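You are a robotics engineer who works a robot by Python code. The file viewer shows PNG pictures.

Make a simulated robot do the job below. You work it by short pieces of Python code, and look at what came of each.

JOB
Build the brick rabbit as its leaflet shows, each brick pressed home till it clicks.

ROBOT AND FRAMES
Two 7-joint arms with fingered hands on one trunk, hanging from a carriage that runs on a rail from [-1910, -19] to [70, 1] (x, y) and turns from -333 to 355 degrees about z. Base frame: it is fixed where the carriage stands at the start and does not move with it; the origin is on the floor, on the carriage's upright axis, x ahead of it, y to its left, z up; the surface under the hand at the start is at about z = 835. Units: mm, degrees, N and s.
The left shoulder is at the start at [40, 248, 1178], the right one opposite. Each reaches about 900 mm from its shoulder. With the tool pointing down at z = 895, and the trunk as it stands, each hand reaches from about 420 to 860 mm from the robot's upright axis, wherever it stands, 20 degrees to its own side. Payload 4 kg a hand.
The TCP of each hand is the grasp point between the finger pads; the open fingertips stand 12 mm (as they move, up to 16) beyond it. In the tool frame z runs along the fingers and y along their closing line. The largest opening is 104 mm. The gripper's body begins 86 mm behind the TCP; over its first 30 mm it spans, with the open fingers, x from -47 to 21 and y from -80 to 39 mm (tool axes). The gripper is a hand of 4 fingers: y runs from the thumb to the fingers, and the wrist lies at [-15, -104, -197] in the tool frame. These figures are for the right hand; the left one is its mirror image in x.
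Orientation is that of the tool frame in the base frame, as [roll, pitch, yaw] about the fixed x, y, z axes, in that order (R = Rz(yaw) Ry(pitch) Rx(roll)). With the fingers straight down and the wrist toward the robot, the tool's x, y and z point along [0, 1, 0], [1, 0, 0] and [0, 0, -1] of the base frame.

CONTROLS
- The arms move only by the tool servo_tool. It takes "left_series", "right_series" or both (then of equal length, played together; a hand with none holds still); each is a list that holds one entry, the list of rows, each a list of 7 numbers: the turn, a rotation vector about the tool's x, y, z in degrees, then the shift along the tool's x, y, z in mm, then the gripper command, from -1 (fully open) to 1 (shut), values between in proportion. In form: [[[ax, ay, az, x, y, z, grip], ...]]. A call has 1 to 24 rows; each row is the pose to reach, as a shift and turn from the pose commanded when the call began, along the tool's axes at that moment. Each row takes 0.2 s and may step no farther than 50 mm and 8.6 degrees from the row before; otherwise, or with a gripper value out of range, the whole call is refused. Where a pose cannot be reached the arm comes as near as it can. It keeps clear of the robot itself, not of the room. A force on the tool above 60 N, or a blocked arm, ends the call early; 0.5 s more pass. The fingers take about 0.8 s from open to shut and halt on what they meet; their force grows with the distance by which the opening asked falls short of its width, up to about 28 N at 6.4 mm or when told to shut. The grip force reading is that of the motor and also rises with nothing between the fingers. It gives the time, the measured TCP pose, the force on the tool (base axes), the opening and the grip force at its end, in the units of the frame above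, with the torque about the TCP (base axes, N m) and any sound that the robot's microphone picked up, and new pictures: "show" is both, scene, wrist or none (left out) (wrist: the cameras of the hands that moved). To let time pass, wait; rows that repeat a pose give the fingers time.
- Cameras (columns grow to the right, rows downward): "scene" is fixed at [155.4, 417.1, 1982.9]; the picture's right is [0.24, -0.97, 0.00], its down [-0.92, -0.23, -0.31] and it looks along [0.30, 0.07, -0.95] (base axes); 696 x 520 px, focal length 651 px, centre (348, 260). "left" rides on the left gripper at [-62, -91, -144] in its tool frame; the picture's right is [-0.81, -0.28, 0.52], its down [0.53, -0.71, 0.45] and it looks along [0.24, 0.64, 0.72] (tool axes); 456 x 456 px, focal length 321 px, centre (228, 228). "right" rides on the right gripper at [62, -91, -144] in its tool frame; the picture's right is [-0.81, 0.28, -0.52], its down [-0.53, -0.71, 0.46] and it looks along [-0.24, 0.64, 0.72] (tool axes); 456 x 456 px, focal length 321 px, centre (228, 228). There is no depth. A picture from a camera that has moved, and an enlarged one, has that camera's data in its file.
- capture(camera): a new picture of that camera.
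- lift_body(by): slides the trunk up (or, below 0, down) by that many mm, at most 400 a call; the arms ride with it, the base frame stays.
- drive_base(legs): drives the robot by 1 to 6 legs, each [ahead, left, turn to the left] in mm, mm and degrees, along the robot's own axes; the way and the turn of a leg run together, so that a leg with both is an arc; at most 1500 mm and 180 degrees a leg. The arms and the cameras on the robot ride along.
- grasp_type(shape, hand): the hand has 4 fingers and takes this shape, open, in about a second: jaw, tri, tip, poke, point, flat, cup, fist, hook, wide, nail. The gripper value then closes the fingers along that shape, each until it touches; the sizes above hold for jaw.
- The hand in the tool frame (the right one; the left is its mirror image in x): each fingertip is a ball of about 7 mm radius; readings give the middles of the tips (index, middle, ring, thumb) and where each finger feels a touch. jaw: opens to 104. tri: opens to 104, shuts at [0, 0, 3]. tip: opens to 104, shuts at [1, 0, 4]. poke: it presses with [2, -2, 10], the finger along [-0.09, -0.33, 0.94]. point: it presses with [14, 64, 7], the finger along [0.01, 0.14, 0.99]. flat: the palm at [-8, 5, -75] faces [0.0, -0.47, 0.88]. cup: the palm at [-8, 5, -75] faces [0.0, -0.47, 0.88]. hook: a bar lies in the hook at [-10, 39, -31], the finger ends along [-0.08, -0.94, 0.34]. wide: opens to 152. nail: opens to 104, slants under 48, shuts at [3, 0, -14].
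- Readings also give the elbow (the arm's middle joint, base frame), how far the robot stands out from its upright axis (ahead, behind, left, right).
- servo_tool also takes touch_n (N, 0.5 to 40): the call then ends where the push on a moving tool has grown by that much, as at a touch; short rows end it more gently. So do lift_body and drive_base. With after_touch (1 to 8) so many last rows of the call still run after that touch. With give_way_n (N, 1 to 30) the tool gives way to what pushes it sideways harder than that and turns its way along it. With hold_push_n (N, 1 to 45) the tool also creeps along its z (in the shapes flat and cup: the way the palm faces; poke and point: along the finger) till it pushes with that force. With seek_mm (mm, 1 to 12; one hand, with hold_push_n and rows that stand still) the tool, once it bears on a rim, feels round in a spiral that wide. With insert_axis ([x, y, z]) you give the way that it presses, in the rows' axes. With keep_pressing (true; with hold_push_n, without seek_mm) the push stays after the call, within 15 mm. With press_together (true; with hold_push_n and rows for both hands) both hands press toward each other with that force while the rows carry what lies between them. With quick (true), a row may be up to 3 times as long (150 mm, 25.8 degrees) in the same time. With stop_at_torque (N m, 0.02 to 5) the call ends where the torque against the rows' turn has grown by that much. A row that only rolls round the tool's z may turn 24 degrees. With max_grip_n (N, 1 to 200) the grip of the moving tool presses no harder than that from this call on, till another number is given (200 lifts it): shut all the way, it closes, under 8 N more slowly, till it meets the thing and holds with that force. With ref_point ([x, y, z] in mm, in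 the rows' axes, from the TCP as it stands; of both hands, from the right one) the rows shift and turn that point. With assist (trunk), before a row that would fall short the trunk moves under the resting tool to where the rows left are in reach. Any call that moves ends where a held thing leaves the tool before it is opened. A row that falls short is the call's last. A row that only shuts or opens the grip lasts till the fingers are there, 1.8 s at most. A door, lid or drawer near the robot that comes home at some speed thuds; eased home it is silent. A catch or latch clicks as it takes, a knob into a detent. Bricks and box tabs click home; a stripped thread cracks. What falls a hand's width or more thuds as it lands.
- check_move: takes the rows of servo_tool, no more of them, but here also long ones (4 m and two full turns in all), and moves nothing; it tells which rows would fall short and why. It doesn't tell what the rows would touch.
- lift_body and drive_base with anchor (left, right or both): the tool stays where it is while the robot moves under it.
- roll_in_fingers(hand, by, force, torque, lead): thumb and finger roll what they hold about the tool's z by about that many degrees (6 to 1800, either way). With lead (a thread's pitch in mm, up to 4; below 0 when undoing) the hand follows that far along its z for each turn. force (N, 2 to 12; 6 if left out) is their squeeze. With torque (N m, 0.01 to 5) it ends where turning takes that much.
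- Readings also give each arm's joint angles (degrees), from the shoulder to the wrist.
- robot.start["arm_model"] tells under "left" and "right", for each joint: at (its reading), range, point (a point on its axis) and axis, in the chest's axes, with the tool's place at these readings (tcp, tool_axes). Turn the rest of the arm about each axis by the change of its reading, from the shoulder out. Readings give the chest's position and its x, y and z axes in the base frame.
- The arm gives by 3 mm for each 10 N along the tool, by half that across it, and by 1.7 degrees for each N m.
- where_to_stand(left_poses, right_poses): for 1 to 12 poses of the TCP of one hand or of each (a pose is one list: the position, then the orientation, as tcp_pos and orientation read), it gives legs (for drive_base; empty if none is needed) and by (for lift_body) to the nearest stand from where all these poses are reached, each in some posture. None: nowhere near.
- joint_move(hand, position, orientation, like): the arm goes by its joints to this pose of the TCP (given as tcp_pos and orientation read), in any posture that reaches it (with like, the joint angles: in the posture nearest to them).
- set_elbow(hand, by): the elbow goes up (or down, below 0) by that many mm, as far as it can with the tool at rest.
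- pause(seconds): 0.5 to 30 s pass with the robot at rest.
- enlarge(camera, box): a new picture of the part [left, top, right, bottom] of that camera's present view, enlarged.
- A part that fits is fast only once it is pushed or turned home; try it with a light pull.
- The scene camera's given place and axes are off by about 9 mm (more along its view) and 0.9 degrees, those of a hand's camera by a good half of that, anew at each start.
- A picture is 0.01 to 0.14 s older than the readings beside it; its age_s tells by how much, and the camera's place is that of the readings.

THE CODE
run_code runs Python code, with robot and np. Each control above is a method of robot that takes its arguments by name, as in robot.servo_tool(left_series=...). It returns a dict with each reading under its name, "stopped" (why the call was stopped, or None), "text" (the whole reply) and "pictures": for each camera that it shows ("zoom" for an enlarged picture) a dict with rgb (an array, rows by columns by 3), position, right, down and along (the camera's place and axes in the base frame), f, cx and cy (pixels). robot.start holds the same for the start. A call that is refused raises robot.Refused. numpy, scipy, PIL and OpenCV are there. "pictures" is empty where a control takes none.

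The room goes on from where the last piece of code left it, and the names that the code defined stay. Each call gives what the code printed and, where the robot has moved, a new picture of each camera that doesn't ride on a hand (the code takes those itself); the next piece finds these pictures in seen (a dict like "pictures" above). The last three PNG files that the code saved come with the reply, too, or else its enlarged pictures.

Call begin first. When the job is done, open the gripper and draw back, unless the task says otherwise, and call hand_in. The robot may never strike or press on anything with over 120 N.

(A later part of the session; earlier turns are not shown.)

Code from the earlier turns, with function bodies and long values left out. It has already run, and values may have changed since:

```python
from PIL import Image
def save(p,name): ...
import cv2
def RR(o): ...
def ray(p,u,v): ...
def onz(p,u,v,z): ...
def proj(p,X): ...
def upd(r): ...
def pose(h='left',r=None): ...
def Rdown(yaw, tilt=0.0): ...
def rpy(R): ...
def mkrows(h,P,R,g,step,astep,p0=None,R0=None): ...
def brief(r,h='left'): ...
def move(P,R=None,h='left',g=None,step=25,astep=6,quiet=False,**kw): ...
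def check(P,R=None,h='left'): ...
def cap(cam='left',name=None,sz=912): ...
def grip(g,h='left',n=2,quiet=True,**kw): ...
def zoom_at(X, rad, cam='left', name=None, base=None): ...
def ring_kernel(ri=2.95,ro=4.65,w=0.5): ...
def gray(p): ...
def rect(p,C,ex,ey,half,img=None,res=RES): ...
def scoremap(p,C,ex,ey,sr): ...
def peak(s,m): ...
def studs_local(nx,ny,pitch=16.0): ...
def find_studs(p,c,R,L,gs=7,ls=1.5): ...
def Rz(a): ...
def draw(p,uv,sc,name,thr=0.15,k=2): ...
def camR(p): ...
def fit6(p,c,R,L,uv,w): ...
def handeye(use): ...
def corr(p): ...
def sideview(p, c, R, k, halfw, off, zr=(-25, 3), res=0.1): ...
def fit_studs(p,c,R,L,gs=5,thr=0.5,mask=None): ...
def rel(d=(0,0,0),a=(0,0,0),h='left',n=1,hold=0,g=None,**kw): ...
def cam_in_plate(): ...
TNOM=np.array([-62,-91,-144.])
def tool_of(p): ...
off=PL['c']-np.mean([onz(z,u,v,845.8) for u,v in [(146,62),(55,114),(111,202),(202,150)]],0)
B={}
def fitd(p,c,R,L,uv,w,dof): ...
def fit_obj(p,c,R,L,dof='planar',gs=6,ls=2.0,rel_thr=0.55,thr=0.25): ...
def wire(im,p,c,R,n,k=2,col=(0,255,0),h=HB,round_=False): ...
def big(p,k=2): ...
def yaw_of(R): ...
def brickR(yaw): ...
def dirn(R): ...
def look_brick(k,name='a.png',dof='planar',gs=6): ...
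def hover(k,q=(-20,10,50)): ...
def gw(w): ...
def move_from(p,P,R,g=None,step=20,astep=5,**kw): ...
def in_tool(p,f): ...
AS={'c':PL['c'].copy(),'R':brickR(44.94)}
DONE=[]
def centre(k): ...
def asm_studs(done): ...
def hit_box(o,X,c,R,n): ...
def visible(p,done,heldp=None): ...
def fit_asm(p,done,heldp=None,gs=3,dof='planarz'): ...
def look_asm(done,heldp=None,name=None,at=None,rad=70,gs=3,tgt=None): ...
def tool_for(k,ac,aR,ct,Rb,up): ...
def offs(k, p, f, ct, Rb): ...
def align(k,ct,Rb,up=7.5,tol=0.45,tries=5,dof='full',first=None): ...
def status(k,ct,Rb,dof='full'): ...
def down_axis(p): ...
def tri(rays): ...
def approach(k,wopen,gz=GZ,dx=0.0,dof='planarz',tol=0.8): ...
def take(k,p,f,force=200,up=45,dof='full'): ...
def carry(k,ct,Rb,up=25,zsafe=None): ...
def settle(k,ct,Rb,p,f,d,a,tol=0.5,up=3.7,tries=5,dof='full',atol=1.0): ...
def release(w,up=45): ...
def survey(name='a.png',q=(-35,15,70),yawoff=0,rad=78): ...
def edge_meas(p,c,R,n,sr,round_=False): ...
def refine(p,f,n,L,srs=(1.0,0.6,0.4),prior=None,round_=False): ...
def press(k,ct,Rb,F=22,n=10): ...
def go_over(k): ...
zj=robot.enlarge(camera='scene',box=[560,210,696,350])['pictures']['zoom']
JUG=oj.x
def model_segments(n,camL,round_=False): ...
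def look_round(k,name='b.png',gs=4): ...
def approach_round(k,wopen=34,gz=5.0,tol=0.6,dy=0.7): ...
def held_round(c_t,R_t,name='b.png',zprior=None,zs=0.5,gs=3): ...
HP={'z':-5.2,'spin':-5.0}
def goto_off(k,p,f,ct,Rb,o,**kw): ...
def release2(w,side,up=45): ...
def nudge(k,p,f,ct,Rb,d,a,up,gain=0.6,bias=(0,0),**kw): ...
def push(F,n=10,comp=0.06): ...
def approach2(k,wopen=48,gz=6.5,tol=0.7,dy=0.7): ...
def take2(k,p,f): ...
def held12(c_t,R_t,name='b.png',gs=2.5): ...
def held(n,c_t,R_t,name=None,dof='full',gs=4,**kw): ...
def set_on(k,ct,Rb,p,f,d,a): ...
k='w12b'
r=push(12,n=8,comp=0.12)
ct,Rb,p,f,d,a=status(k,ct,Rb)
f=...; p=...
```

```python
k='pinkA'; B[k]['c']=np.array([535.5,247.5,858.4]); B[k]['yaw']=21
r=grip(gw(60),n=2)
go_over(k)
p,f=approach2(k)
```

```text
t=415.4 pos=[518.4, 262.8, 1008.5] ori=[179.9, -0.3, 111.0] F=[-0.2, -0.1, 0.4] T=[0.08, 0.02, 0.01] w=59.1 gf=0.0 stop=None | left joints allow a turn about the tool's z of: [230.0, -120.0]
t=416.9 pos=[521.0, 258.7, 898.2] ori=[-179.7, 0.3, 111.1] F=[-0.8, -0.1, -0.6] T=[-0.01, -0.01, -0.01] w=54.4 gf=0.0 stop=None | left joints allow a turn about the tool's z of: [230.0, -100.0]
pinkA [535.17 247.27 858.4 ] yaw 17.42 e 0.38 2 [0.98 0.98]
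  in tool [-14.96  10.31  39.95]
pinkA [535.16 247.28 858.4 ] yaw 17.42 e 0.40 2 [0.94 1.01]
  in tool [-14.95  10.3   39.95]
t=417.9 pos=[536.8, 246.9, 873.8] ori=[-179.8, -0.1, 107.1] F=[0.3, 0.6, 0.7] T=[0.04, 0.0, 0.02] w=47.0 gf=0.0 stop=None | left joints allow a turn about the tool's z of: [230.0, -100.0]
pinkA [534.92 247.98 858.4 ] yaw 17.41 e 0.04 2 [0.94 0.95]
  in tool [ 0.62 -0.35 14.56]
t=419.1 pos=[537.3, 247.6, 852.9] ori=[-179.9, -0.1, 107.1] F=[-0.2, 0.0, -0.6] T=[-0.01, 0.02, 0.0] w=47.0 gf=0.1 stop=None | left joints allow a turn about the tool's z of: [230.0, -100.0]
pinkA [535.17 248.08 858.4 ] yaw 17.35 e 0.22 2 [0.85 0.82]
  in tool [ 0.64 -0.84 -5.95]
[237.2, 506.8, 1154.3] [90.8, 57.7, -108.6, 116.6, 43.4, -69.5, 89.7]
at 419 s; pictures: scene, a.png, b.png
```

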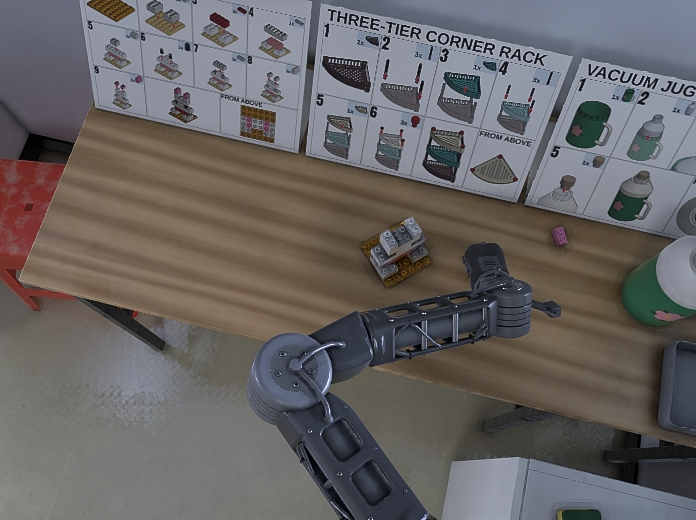

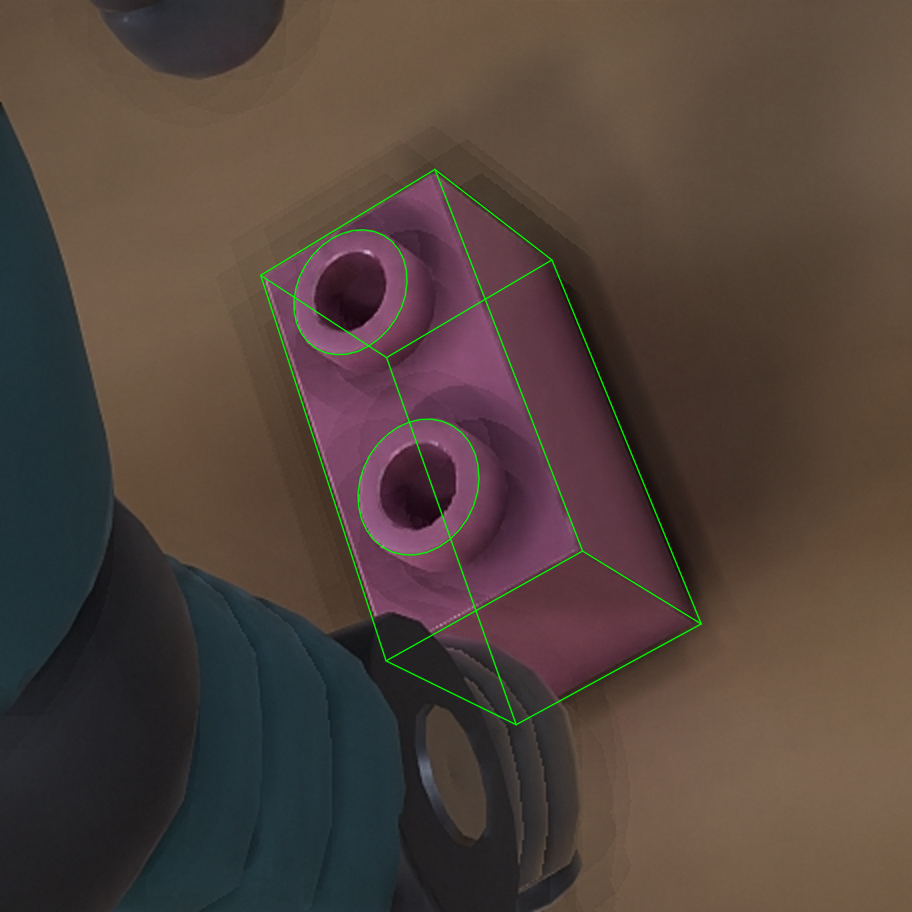

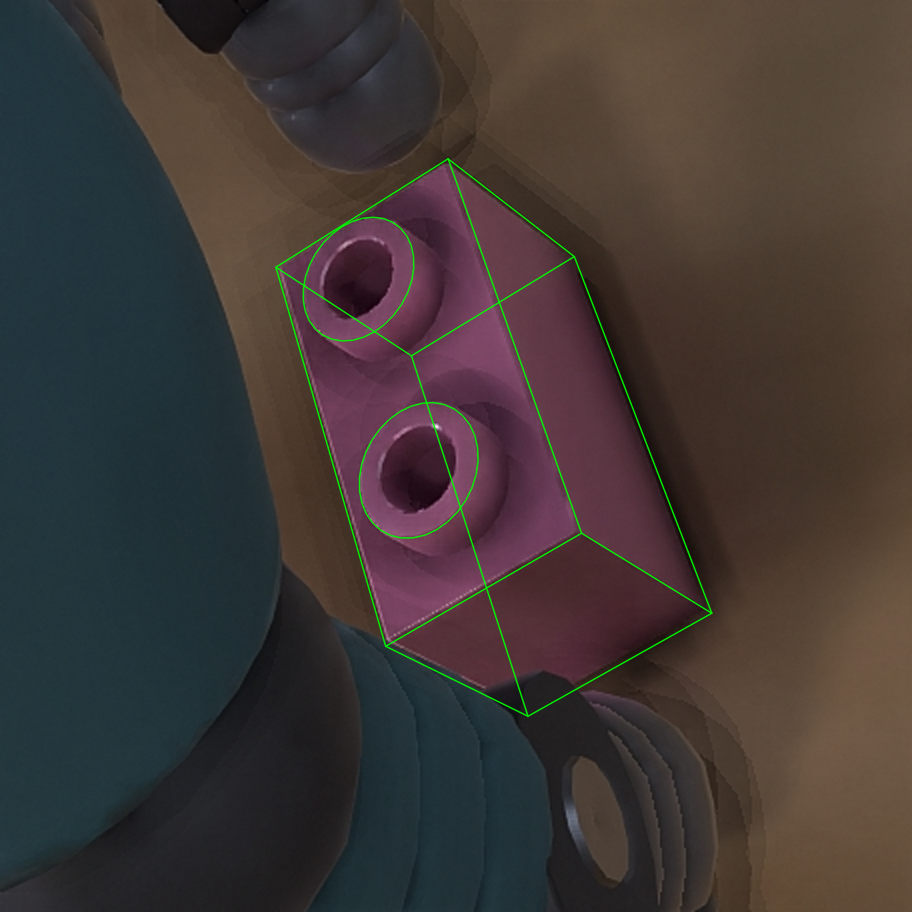

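```python
HP['z']=float(in_tool(p,f)[0][2])-0.2
ct,Rb=take2(k,p,f)
carry(k,ct,Rb,up=25)
ct,Rb,p,f,d,a=status(k,ct,Rb)
assert np.abs(d[:2]).max()<6 and f['n']>=6 and np.abs(a).max()<6
AS['c'][:2]=f['c'][:2]; AS['R']=f['R']
ct,Rb,p,f,d,a=set_on(k,ct,Rb,p,f,d,a)
```

```text
t=421.6 pos=[537.3, 247.8, 853.1] ori=[-179.9, -0.1, 107.1] F=[-0.4, -0.4, 0.3] T=[-0.01, 0.02, 0.0] w=27.0 gf=16.6 stop=None | left_touch: [[-0.7, 16.9, 3.5], -, -, [-0.1, -16.2, 3.3]] | left joints allow a turn about the tool's z of: [230.0, -100.0]
t=423.1 pos=[539.4, 247.3, 892.7] ori=[-179.9, -0.1, 107.1] F=[-0.2, 0.2, 0.3] T=[0.01, 0.01, 0.01] w=26.6 gf=17.7 stop=None | left_touch: [[-0.7, 15.3, 4.3], -, -, [0.5, -15.8, 3.4]] | left joints allow a turn about the tool's z of: [230.0, -100.0]
held [ 0.39 -0.71 -6.03] tilt [ 0.79 -0.43  1.21] e 0.59 edge 0.20/40 [0.87 0.88]
held [ 0.4  -0.71 -6.03] tilt [ 0.75 -0.45  1.23] e 0.01 edge 0.33/38 [0.91 0.88]
t=426.2 pos=[561.4, 391.3, 1000.4] ori=[179.1, -0.4, 136.3] F=[-0.3, -0.6, 0.4] T=[-0.03, 0.0, -0.02] w=25.4 gf=16.5 stop=None | left_touch: [[-1.0, 15.5, 4.1], -, -, [-2.0, -15.2, 2.2]] | left joints allow a turn about the tool's z of: [220.0, -110.0]
t=426.8 pos=[564.1, 392.4, 999.8] ori=[179.4, -0.7, 136.2] F=[-0.4, 0.8, 0.0] T=[-0.02, 0.03, -0.01] w=25.4 gf=16.4 stop=None | left_touch: [[-1.5, 15.8, 4.1], -, -, [-1.4, -14.5, 2.8]] | left joints allow a turn about the tool's z of: [220.0, -110.0]
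[197.8, 530.9, 1193.2] [104.5, 65.9, -101.3, 107.7, 58.7, -89.0, 87.4]
held [-0.25 -0.56 -6.03] tilt [ 0.48 -0.71 -0.77] e 0.18 edge 0.49/36 [0.92 1.02]
asm [545.89 408.39 845.47] yaw 44.99 e 0.16 n 13
  off [ 0.86 -0.15 26.85] ang [ 0.22 -0.09  2.  ]
   F [-0.5, 0.6, 0.2] None 
held [-0.22 -0.56 -6.05] tilt [ 0.57 -0.74 -0.68] e 0.04 edge 0.52/38 [0.92 1.03]
asm [546.22 409.81 845.81] yaw 44.96 e 0.16 n 13
  off [-0.94  0.39  8.2 ] ang [0.16 0.01 0.18]
   F [-1.0, 0.6, 0.0] None 
held [-0.2  -0.55 -6.03] tilt [ 0.5  -0.73 -0.65] e 0.03 edge 0.47/38 [0.92 0.99]
asm [545.19 408.33 846.76] yaw 45.04 e 0.12 n 13
  off [-0.47  0.6   6.69] ang [ 0.02 -0.1  -0.37]
   F [-0.6, -0.4, 2.9] None 
held [-0.12 -0.47 -6.05] tilt [ 0.57 -0.32 -0.32] e 0.02 edge 0.43/41 [0.92 0.99]
asm [545.5  408.84 845.5 ] yaw 44.63 e 0.17 n 13
  off [ 0.26 -0.4   3.33] ang [-0.38  0.67 -0.  ]
at 430 s; pictures: scene, b.png, a.png
```

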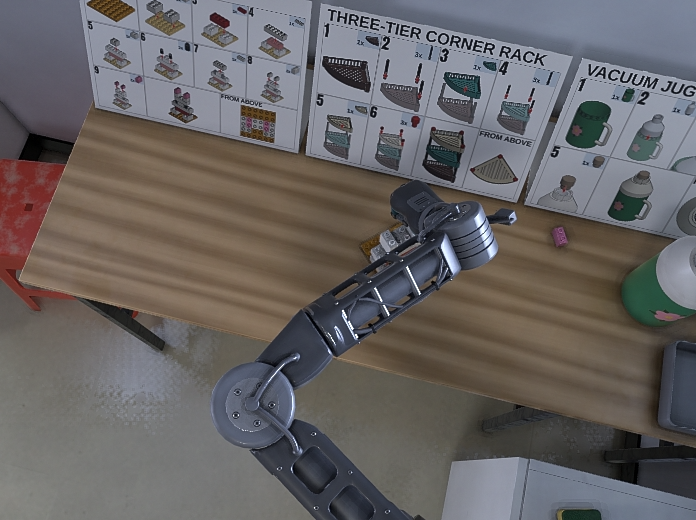

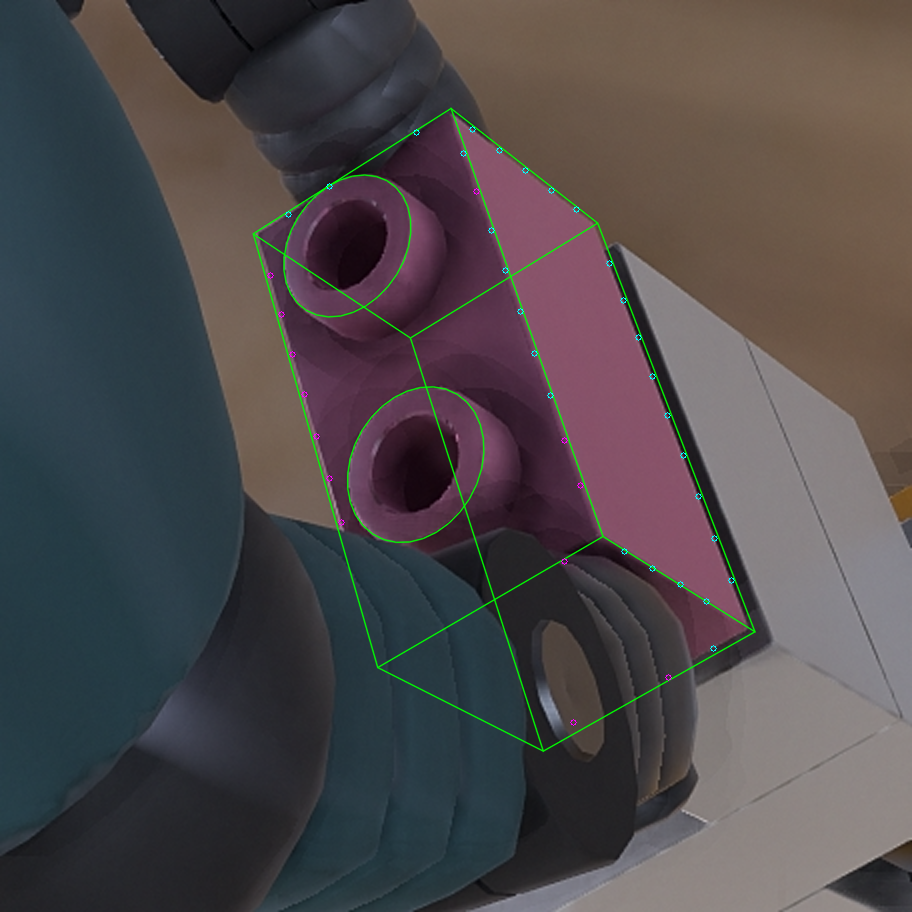

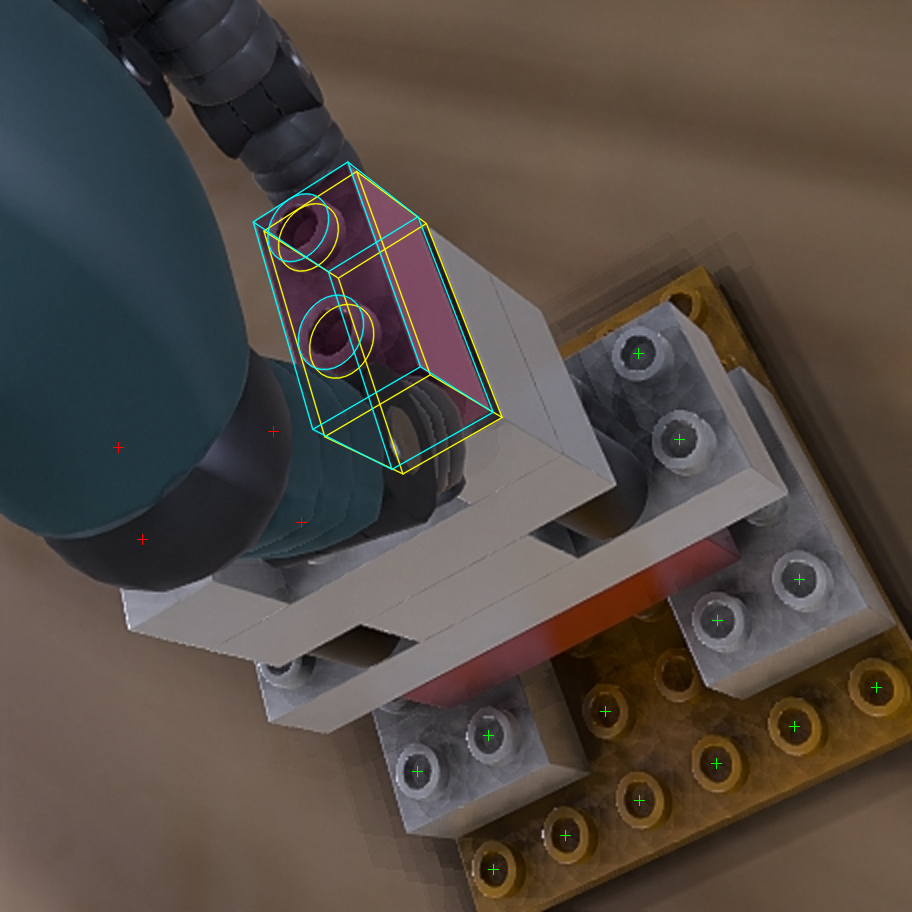

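```python
AS['c'][:2]=f['c'][:2]; AS['R']=f['R']
r=push(12,n=8,comp=0.12); HP['z']-=1.5
ct,Rb,p,f,d,a=status(k,ct,Rb)
if 'click' in r['text'] and d[2]<0.8:
    AS['c'][:2]=f['c'][:2]; AS['R']=f['R']
    release2(48,0); DONE.append(k); p,f=survey('c.png')
```

```text
t=431.5 pos=[563.6, 392.7, 973.6] ori=[179.5, -0.5, 134.3] F=[-2.3, -1.2, 12.0] T=[-0.06, 0.03, 0.0] w=25.7 gf=16.9 stop=None | left_touch: [[-1.5, 16.1, 4.0], -, -, [-1.1, -16.4, 2.8]] | left joints allow a turn about the tool's z of: [220.0, -110.0] | heard: click
held [-0.15 -0.9  -7.57] tilt [ 1.11 -0.66 -0.43] e 0.32 edge 0.72/41 [0.88 0.94]
asm [543.78 409.38 845.99] yaw 44.77 e 0.23 n 13
  off [ 0.61 -0.18 -0.07] ang [-0.68 -0.04  0.02]
 eased [0.9, 0.2, 5.3]
t=434.6 pos=[562.5, 391.7, 974.9] ori=[179.8, -0.9, 134.5] F=[-0.3, 0.1, 1.0] T=[-0.03, 0.02, -0.01] w=47.2 gf=0.0 stop=None | left joints allow a turn about the tool's z of: [220.0, -110.0]
t=436.2 pos=[562.1, 391.1, 1014.1] ori=[179.8, -1.0, 134.5] F=[0.1, 0.0, 0.0] T=[-0.03, 0.01, -0.01] w=47.2 gf=0.2 stop=None | left joints allow a turn about the tool's z of: [220.0, -120.0]
asm [543.46 407.91 845.88] yaw 45.33 e 0.26 n 22
level 0 side -1 height error -0.02
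level 0 side 1 height error 0.02
level 1 side -1 height error [0.1 0. ]
level 1 side 1 height error [0.  0.1]
level 3 side 1 height error [-0.2  0. ]
level 5 side -1 height error [-0.2  0. ]
level 5 side 1 height error [-0.3 -0. ]
level 6 side -1 height error [-0.3 -0.1]
level 7 side 1 height error [-0.3 -0.3]
at 439 s; pictures: scene, b.png, a.png, c.png
```

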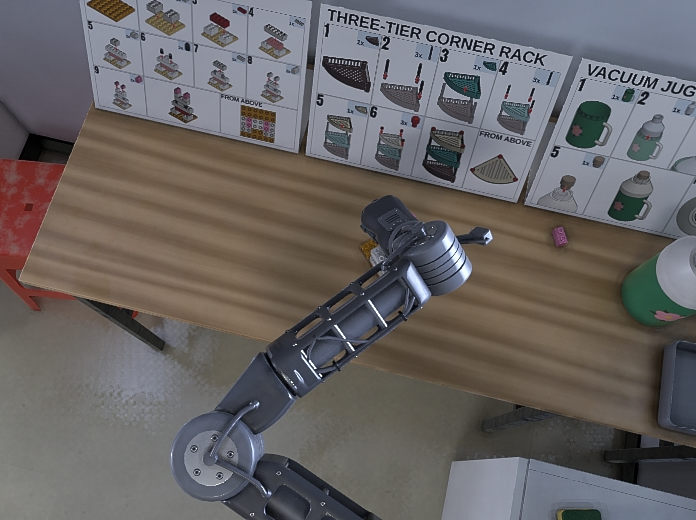

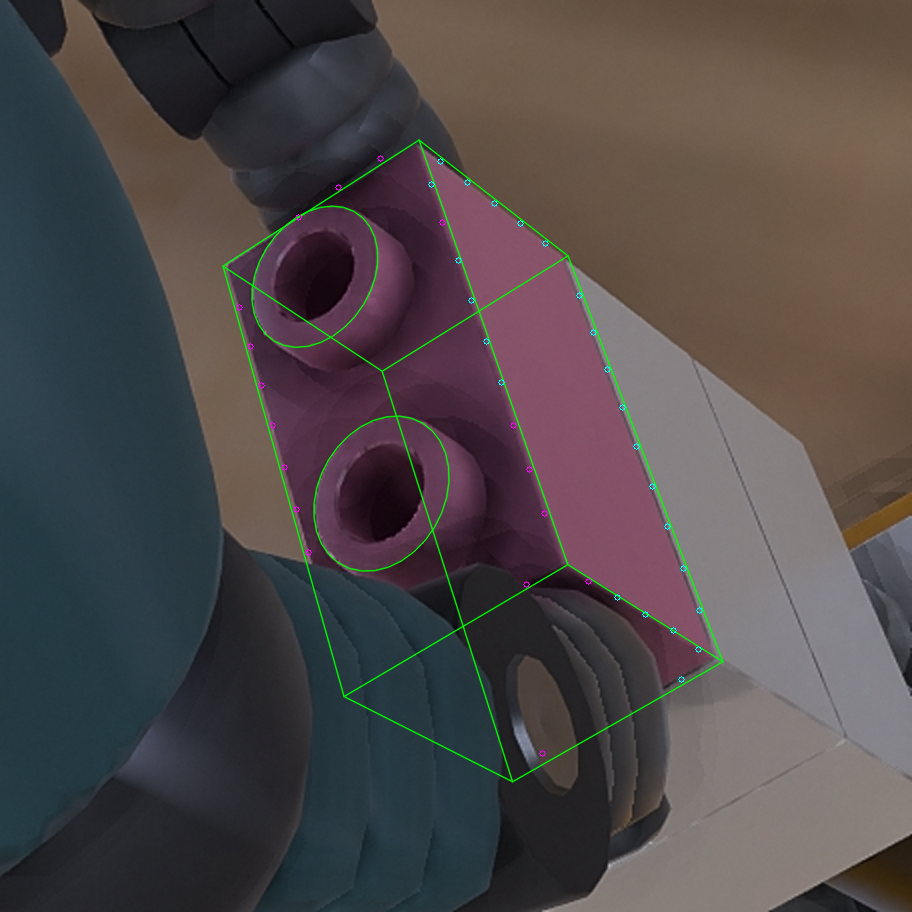

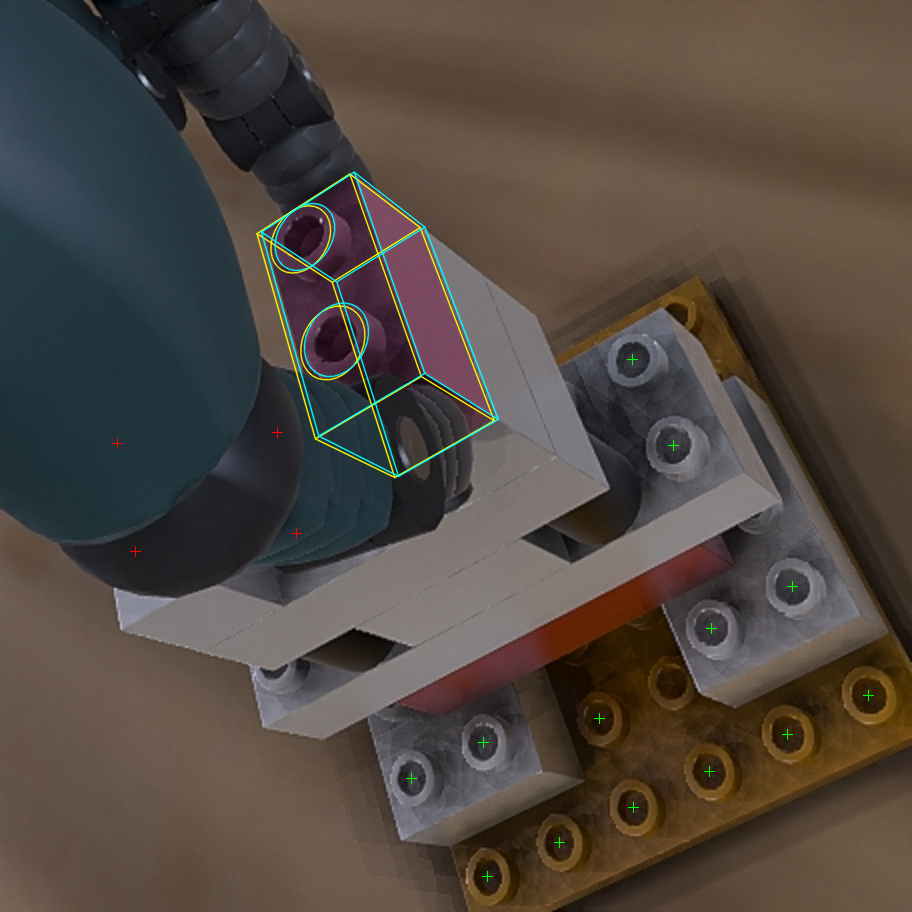

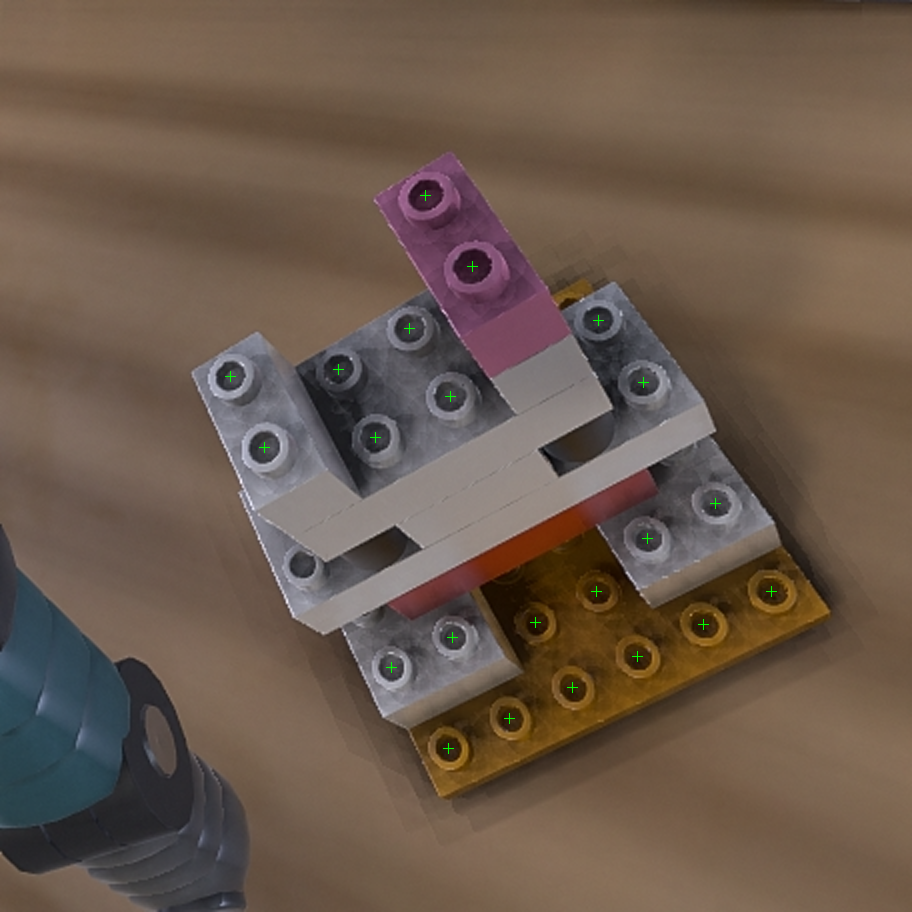

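```python
P,Rt=pose(); camP=P+Rt@TNOM
sc_=robot.capture(camera='scene')['pictures']['scene']
so=off+[2,-1,0]
u,v=proj(sc_,camP-so); print(u,v)
zz=robot.enlarge(camera='scene',box=[int(u-58),int(v-43),int(u+58),int(v+44)])['pictures']['zoom']
im=big(zz,1).copy(); t=np.linspace(0,2*np.pi,60)
for rad in (2,15,25,35):
    cv2.polylines(im,[np.round(proj(zz,camP-so+np.c_[rad*np.cos(t),rad*np.sin(t),0*t])).astype(np.int32)],True,(0,255,0),1)
Image.fromarray(im).save('a.png')
im=zj['rgb'].copy()
for zq in (837,900,960,1000,1040):
    cv2.polylines(im,[np.round(proj(zj,np.r_[JUG[:2],zq]-off-[2,-3,0]+np.c_[57*np.cos(t),57*np.sin(t),0*t])).astype(np.int32)],True,(255,255,0),1)
Image.fromarray(im).save('b.png')
```

```text
469.8526536817349 234.0693332611185
at 441 s; pictures: a.png, b.png
```

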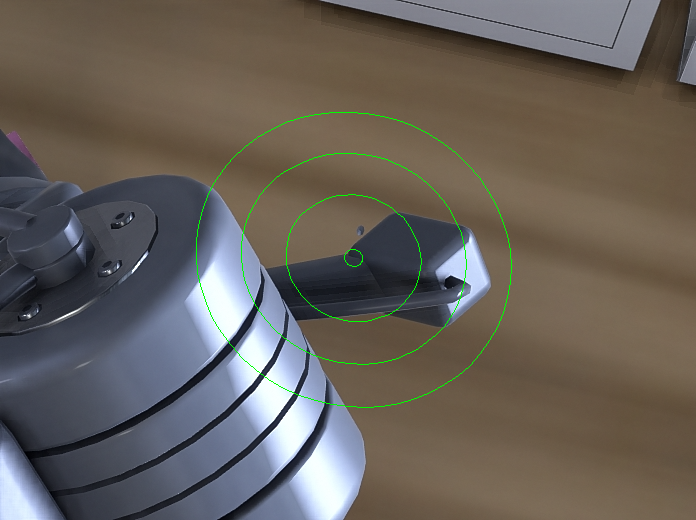

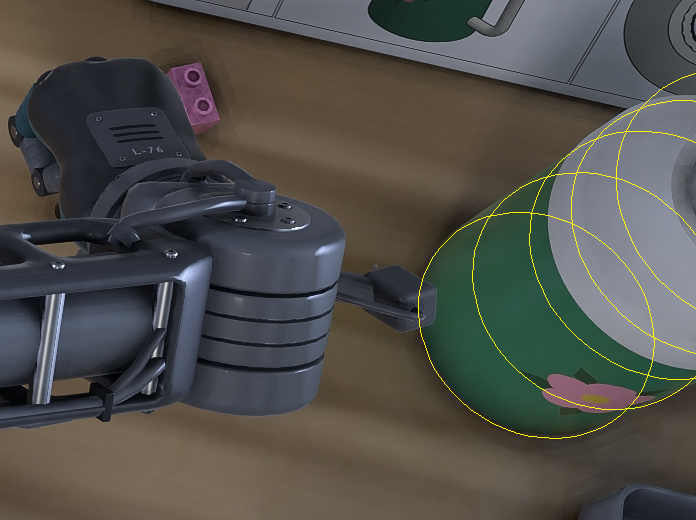

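```python
k='pinkB'; B[k].update(c=np.array([653,117.5,858.4]),yaw=-62,n=(2,1))
r=grip(gw(44),n=2)
print(check(B[k]['c']-[0,0,6],Rdown(-62)))
r=move([560,250,1040],Rdown(-20))
P,R=hover(k,(-15,8,42)); print(P,check([*P[:2],1000],R))
r=move([*P[:2],1000],R); print(r['left_elbow'],r['left_joint angles'])
cap('left','a.png');
```

```text
every row is in reach
left fingertips at the last pose, as now bent (base frame): [[667.0, 93.0, 850.0], [659.0, 125.0, 900.0], [672.0, 135.0, 909.0], [639.0, 144.0, 850.0]]
t=447.6 pos=[559.3, 250.3, 1041.7] ori=[179.9, -0.2, 70.2] F=[0.6, -1.2, -0.1] T=[-0.01, 0.03, -0.02] w=42.2 gf=0.0 stop=None | left joints allow a turn about the tool's z of: [170.0, -170.0]
[662.49 131.61 900.4 ] every row is in reach
left fingertips at the last pose, as now bent (base frame): [[676.0, 105.0, 996.0], [669.0, 139.0, 1046.0], [682.0, 149.0, 1054.0], [649.0, 157.0, 996.0]]
t=449.6 pos=[663.2, 130.5, 1000.2] ori=[-180.0, 0.4, 28.0] F=[0.1, -0.2, -0.5] T=[0.0, 0.0, 0.03] w=42.5 gf=0.0 stop=None | left joints allow a turn about the tool's z of: [50.0, -170.0]
[324.3, 406.7, 1173.2] [91.1, 34.8, -86.3, 70.1, 107.5, -61.8, -30.5]
at 450 s; pictures: scene, a.png
```

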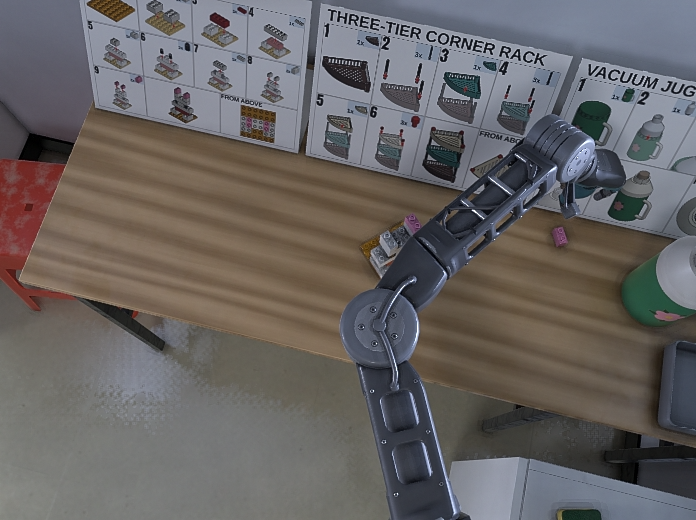

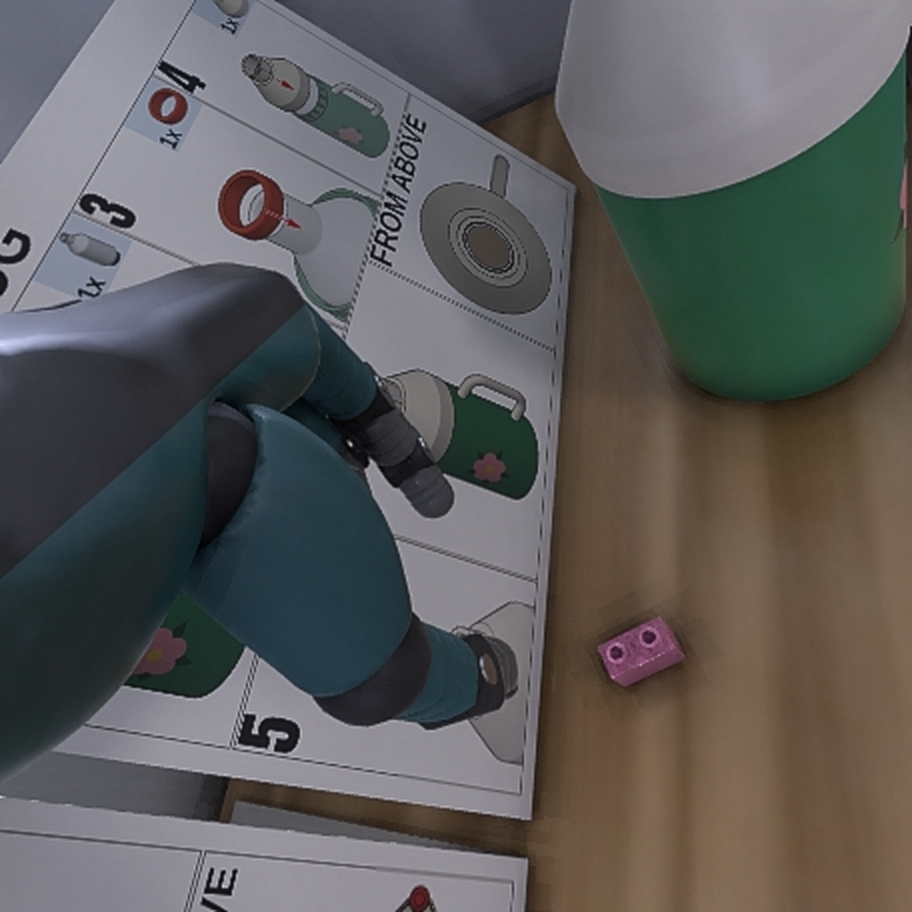

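```python
pc=corr(cap('left')); print('leaflet foot',onz(pc,270,340,836),onz(pc,276,270,836)); assert onz(pc,270,340,836)[0]>698
P,R=hover(k,(-8,8,55)); r=move(P,R,step=10,touch_n=4)
assert not r['stopped']
_hover=hover
def hover(k,q=(-20,10,50)): return _hover(k,(-8,8,42)) if B[k]['n']==(2,1) else _hover(k,q)
p,f=approach2(k,wopen=32,gz=6.5)
```

```text
leaflet foot [707.94 131.72 836.  ] [707.67  56.57 836.  ]
t=453.5 pos=[655.8, 128.9, 913.0] ori=[179.8, -0.1, 27.9] F=[0.6, -0.2, -0.7] T=[0.0, 0.0, -0.01] w=42.5 gf=0.1 stop=None | left joints allow a turn about the tool's z of: [50.0, -170.0]
t=454.2 pos=[656.3, 126.5, 898.4] ori=[179.9, 0.0, 27.9] F=[0.1, 0.1, 0.1] T=[0.03, -0.04, -0.02] w=39.2 gf=0.0 stop=None | left joints allow a turn about the tool's z of: [50.0, -170.0]
pinkB [654.04 117.05 858.4 ] yaw -62.93 e 0.38 2 [0.99 0.96]
  in tool [-4.52  7.52 40.94]
pinkB [654.04 117.04 858.4 ] yaw -63.07 e 0.31 2 [0.99 0.93]
  in tool [-4.52  7.53 40.94]
t=455.3 pos=[656.2, 118.3, 873.4] ori=[179.8, 0.0, 27.2] F=[-0.5, -1.1, 1.3] T=[0.0, 0.02, 0.03] w=28.6 gf=0.1 stop=None | left joints allow a turn about the tool's z of: [50.0, -160.0]
pinkB [653.61 117.74 858.4 ] yaw -63.11 e 0.01 2 [0.82 0.87]
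  in tool [-1.09 -0.29 14.07]
t=456.6 pos=[657.7, 118.1, 853.8] ori=[-179.6, -0.1, 26.8] F=[-0.3, 0.6, 1.0] T=[0.01, -0.01, 0.02] w=29.9 gf=0.1 stop=None | left joints allow a turn about the tool's z of: [40.0, -160.0]
pinkB [653.77 118.69 858.4 ] yaw -63.01 e 0.12 2 [0.65 0.84]
  in tool [-2.16 -0.96 -5.73]
pinkB [653.71 117.43 858.4 ] yaw -63.04 e 0.11 2 [0.58 0.85]
  in tool [-0.46 -0.39 -5.79]
[324.5, 398.2, 1107.4] [79.5, 32.9, -90.2, 68.8, 104.9, -49.3, -36.2]
at 457 s; pictures: scene, a.png, b.png
```

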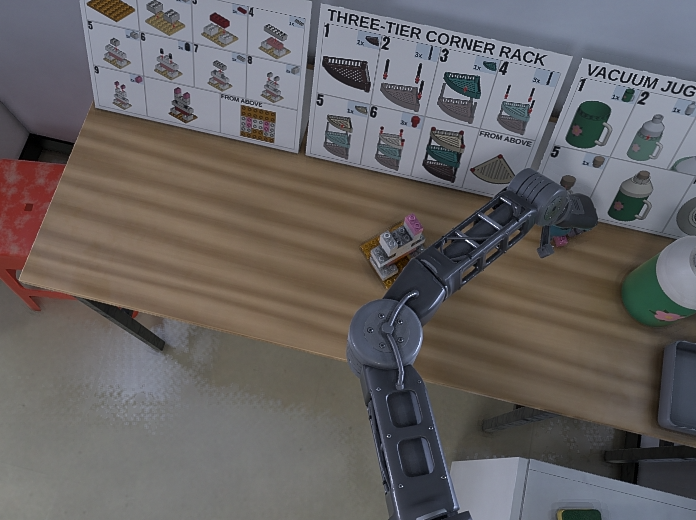

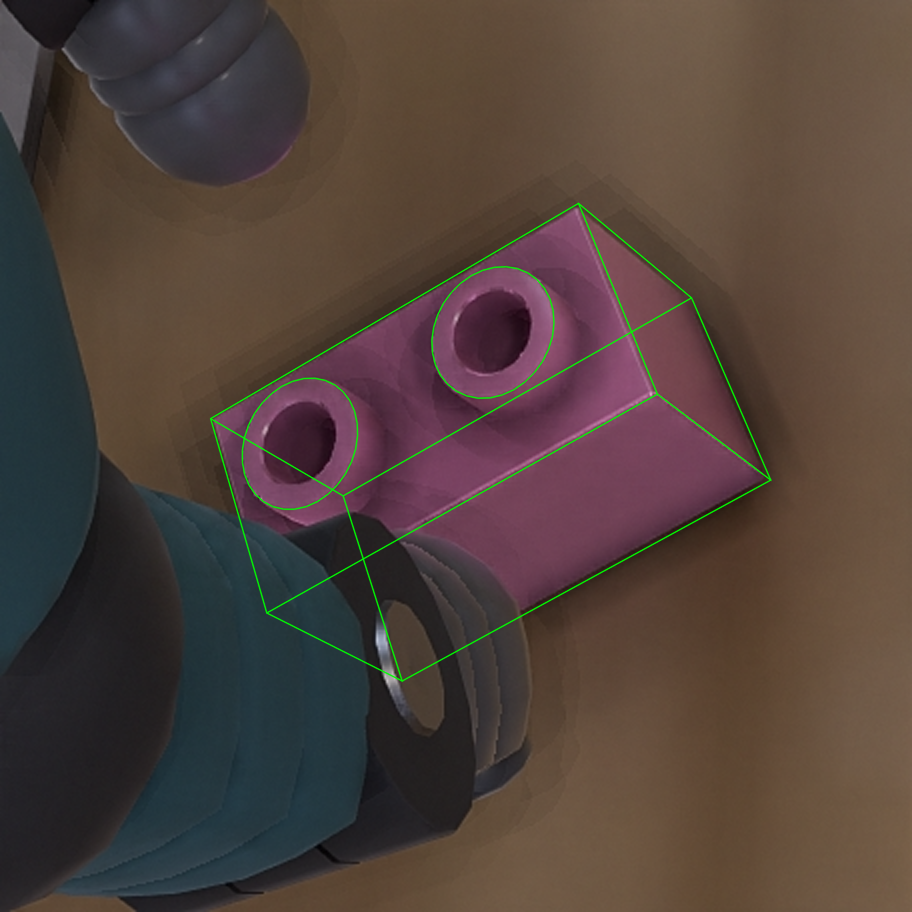

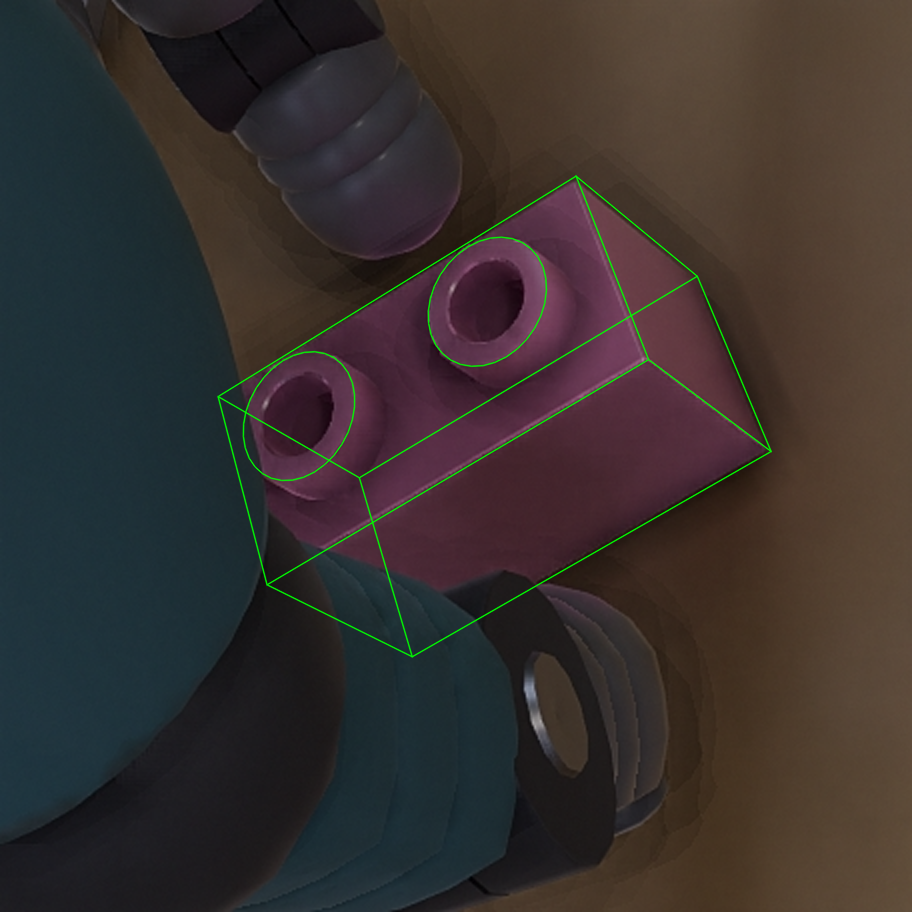

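```python
r=grip(1,n=4,max_grip_n=7); r=grip(1,n=2,max_grip_n=12); brief(r)
r=rel((0,0,-35),n=4); brief(r); assert r['left_gripper_width']>5
r=move([500,170,888],Rdown(-63),step=20)
r=move([500,170,860],Rdown(-63),step=10)
r=rel((0,0,14),n=9,touch_n=2); brief(r); assert r['stopped']
r=grip(gw(34),n=3); brief(r)
r=rel((0,0,-50),n=5)
B[k].update(c=np.array([498.5,170,858.4]),yaw=27,n=(1,2))
P,R=hover(k,(-15,8,42)); r=move([*P[:2],910],R,g=gw(56))
p,f=approach2(k)
```

```text
t=459.8 pos=[656.8, 117.4, 854.0] ori=[179.9, 0.0, 26.7] F=[0.3, -0.1, 0.4] T=[0.01, -0.01, -0.02] w=11.0 gf=12.2 stop=None | left_touch: [[-1.3, 6.0, 3.8], -, -, [0.2, -9.4, 2.7]] | left joints allow a turn about the tool's z of: [40.0, -160.0]
t=461.0 pos=[655.6, 118.2, 887.5] ori=[179.9, 0.0, 26.7] F=[-0.3, 1.0, 0.3] T=[0.01, 0.01, 0.05] w=11.1 gf=11.6 stop=None | left_touch: [[-0.9, 6.1, 4.1], -, -, [-0.3, -9.8, 2.4]] | left joints allow a turn about the tool's z of: [50.0, -170.0]
t=463.3 pos=[497.8, 170.3, 888.3] ori=[179.9, 0.4, 27.3] F=[0.7, 0.0, -0.6] T=[0.0, 0.01, -0.01] w=11.1 gf=11.8 stop=None | left_touch: [[-1.2, 5.5, 3.8], -, -, [0.4, -10.0, 2.9]] | left joints allow a turn about the tool's z of: [160.0, -170.0]
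t=464.2 pos=[500.2, 168.4, 861.2] ori=[179.9, -0.1, 26.8] F=[0.1, 0.3, 0.7] T=[0.01, 0.0, -0.01] w=11.1 gf=12.0 stop=None | left_touch: [[-0.9, 6.5, 3.6], -, -, [0.3, -9.7, 2.8]] | left joints allow a turn about the tool's z of: [160.0, -170.0]
t=466.3 pos=[501.6, 168.6, 853.0] ori=[179.9, -0.1, 26.8] F=[-0.4, 0.1, 1.6] T=[0.0, 0.02, 0.01] w=10.4 gf=11.9 stop=stopped in row 8 (left hand): the force on the tool changed by as much as was asked; the commanded pose now lies on the row's line, as far along as the tool got | left_touch: [[-0.9, 5.7, 4.8], -, -, [-1.4, -10.7, 3.1]] | left joints allow a turn about the tool's z of: [160.0, -170.0] | stopped in row 8 (left hand): the force on the tool changed by as much as was asked; the commanded pose now lies on the row's line, as far along as the tool got
t=467.9 pos=[501.5, 168.5, 852.7] ori=[179.9, -0.1, 26.8] F=[0.8, -0.3, -0.6] T=[0.03, 0.02, -0.02] w=32.8 gf=0.0 stop=None | left joints allow a turn about the tool's z of: [160.0, -170.0]
t=472.8 pos=[482.5, 178.6, 908.1] ori=[179.8, -0.3, 117.2] F=[0.6, -0.7, 0.1] T=[-0.02, -0.04, 0.02] w=55.4 gf=0.0 stop=None | left joints allow a turn about the tool's z of: [260.0, -70.0]
t=473.4 pos=[484.5, 181.1, 901.6] ori=[179.9, 0.0, 117.2] F=[-0.8, 0.9, 0.3] T=[0.02, 0.01, -0.02] w=55.4 gf=0.1 stop=None | left joints allow a turn about the tool's z of: [260.0, -70.0]
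pinkB [498.28 169.15 858.4 ] yaw 27.52 e 0.05 2 [1.03 1.  ]
  in tool [-15.76   7.79  42.15]
pinkB [498.28 169.16 858.4 ] yaw 27.52 e 0.07 2 [1.01 1.  ]
  in tool [-15.75   7.79  42.15]
t=474.4 pos=[500.4, 169.8, 874.9] ori=[180.0, 0.0, 117.5] F=[-0.7, 0.2, -1.3] T=[-0.01, 0.01, 0.05] w=47.4 gf=0.0 stop=None | left joints allow a turn about the tool's z of: [250.0, -80.0]
pinkB [498.22 169.56 858.4 ] yaw 27.53 e 0.23 2 [1.   0.93]
  in tool [ 0.42 -2.57 16.18]
t=475.7 pos=[500.0, 169.7, 851.8] ori=[180.0, 0.0, 117.5] F=[0.0, 0.6, -0.2] T=[-0.01, 0.0, 0.01] w=47.9 gf=0.1 stop=None | left joints allow a turn about the tool's z of: [250.0, -80.0]
pinkB [497.86 168.92 858.4 ] yaw 27.56 e 0.18 2 [0.89 0.76]
  in tool [ 0.19  0.04 -7.8 ]
pinkB [498.17 169.44 858.4 ] yaw 27.46 e 0.32 2 [0.86 0.79]
  in tool [-0.47 -0.09 -6.39]
[279.9, 461.7, 1112.3] [80.1, 46.4, -97.3, 119.8, 41.2, -90.1, 105.2]
at 476 s; pictures: scene, a.png, b.png
```

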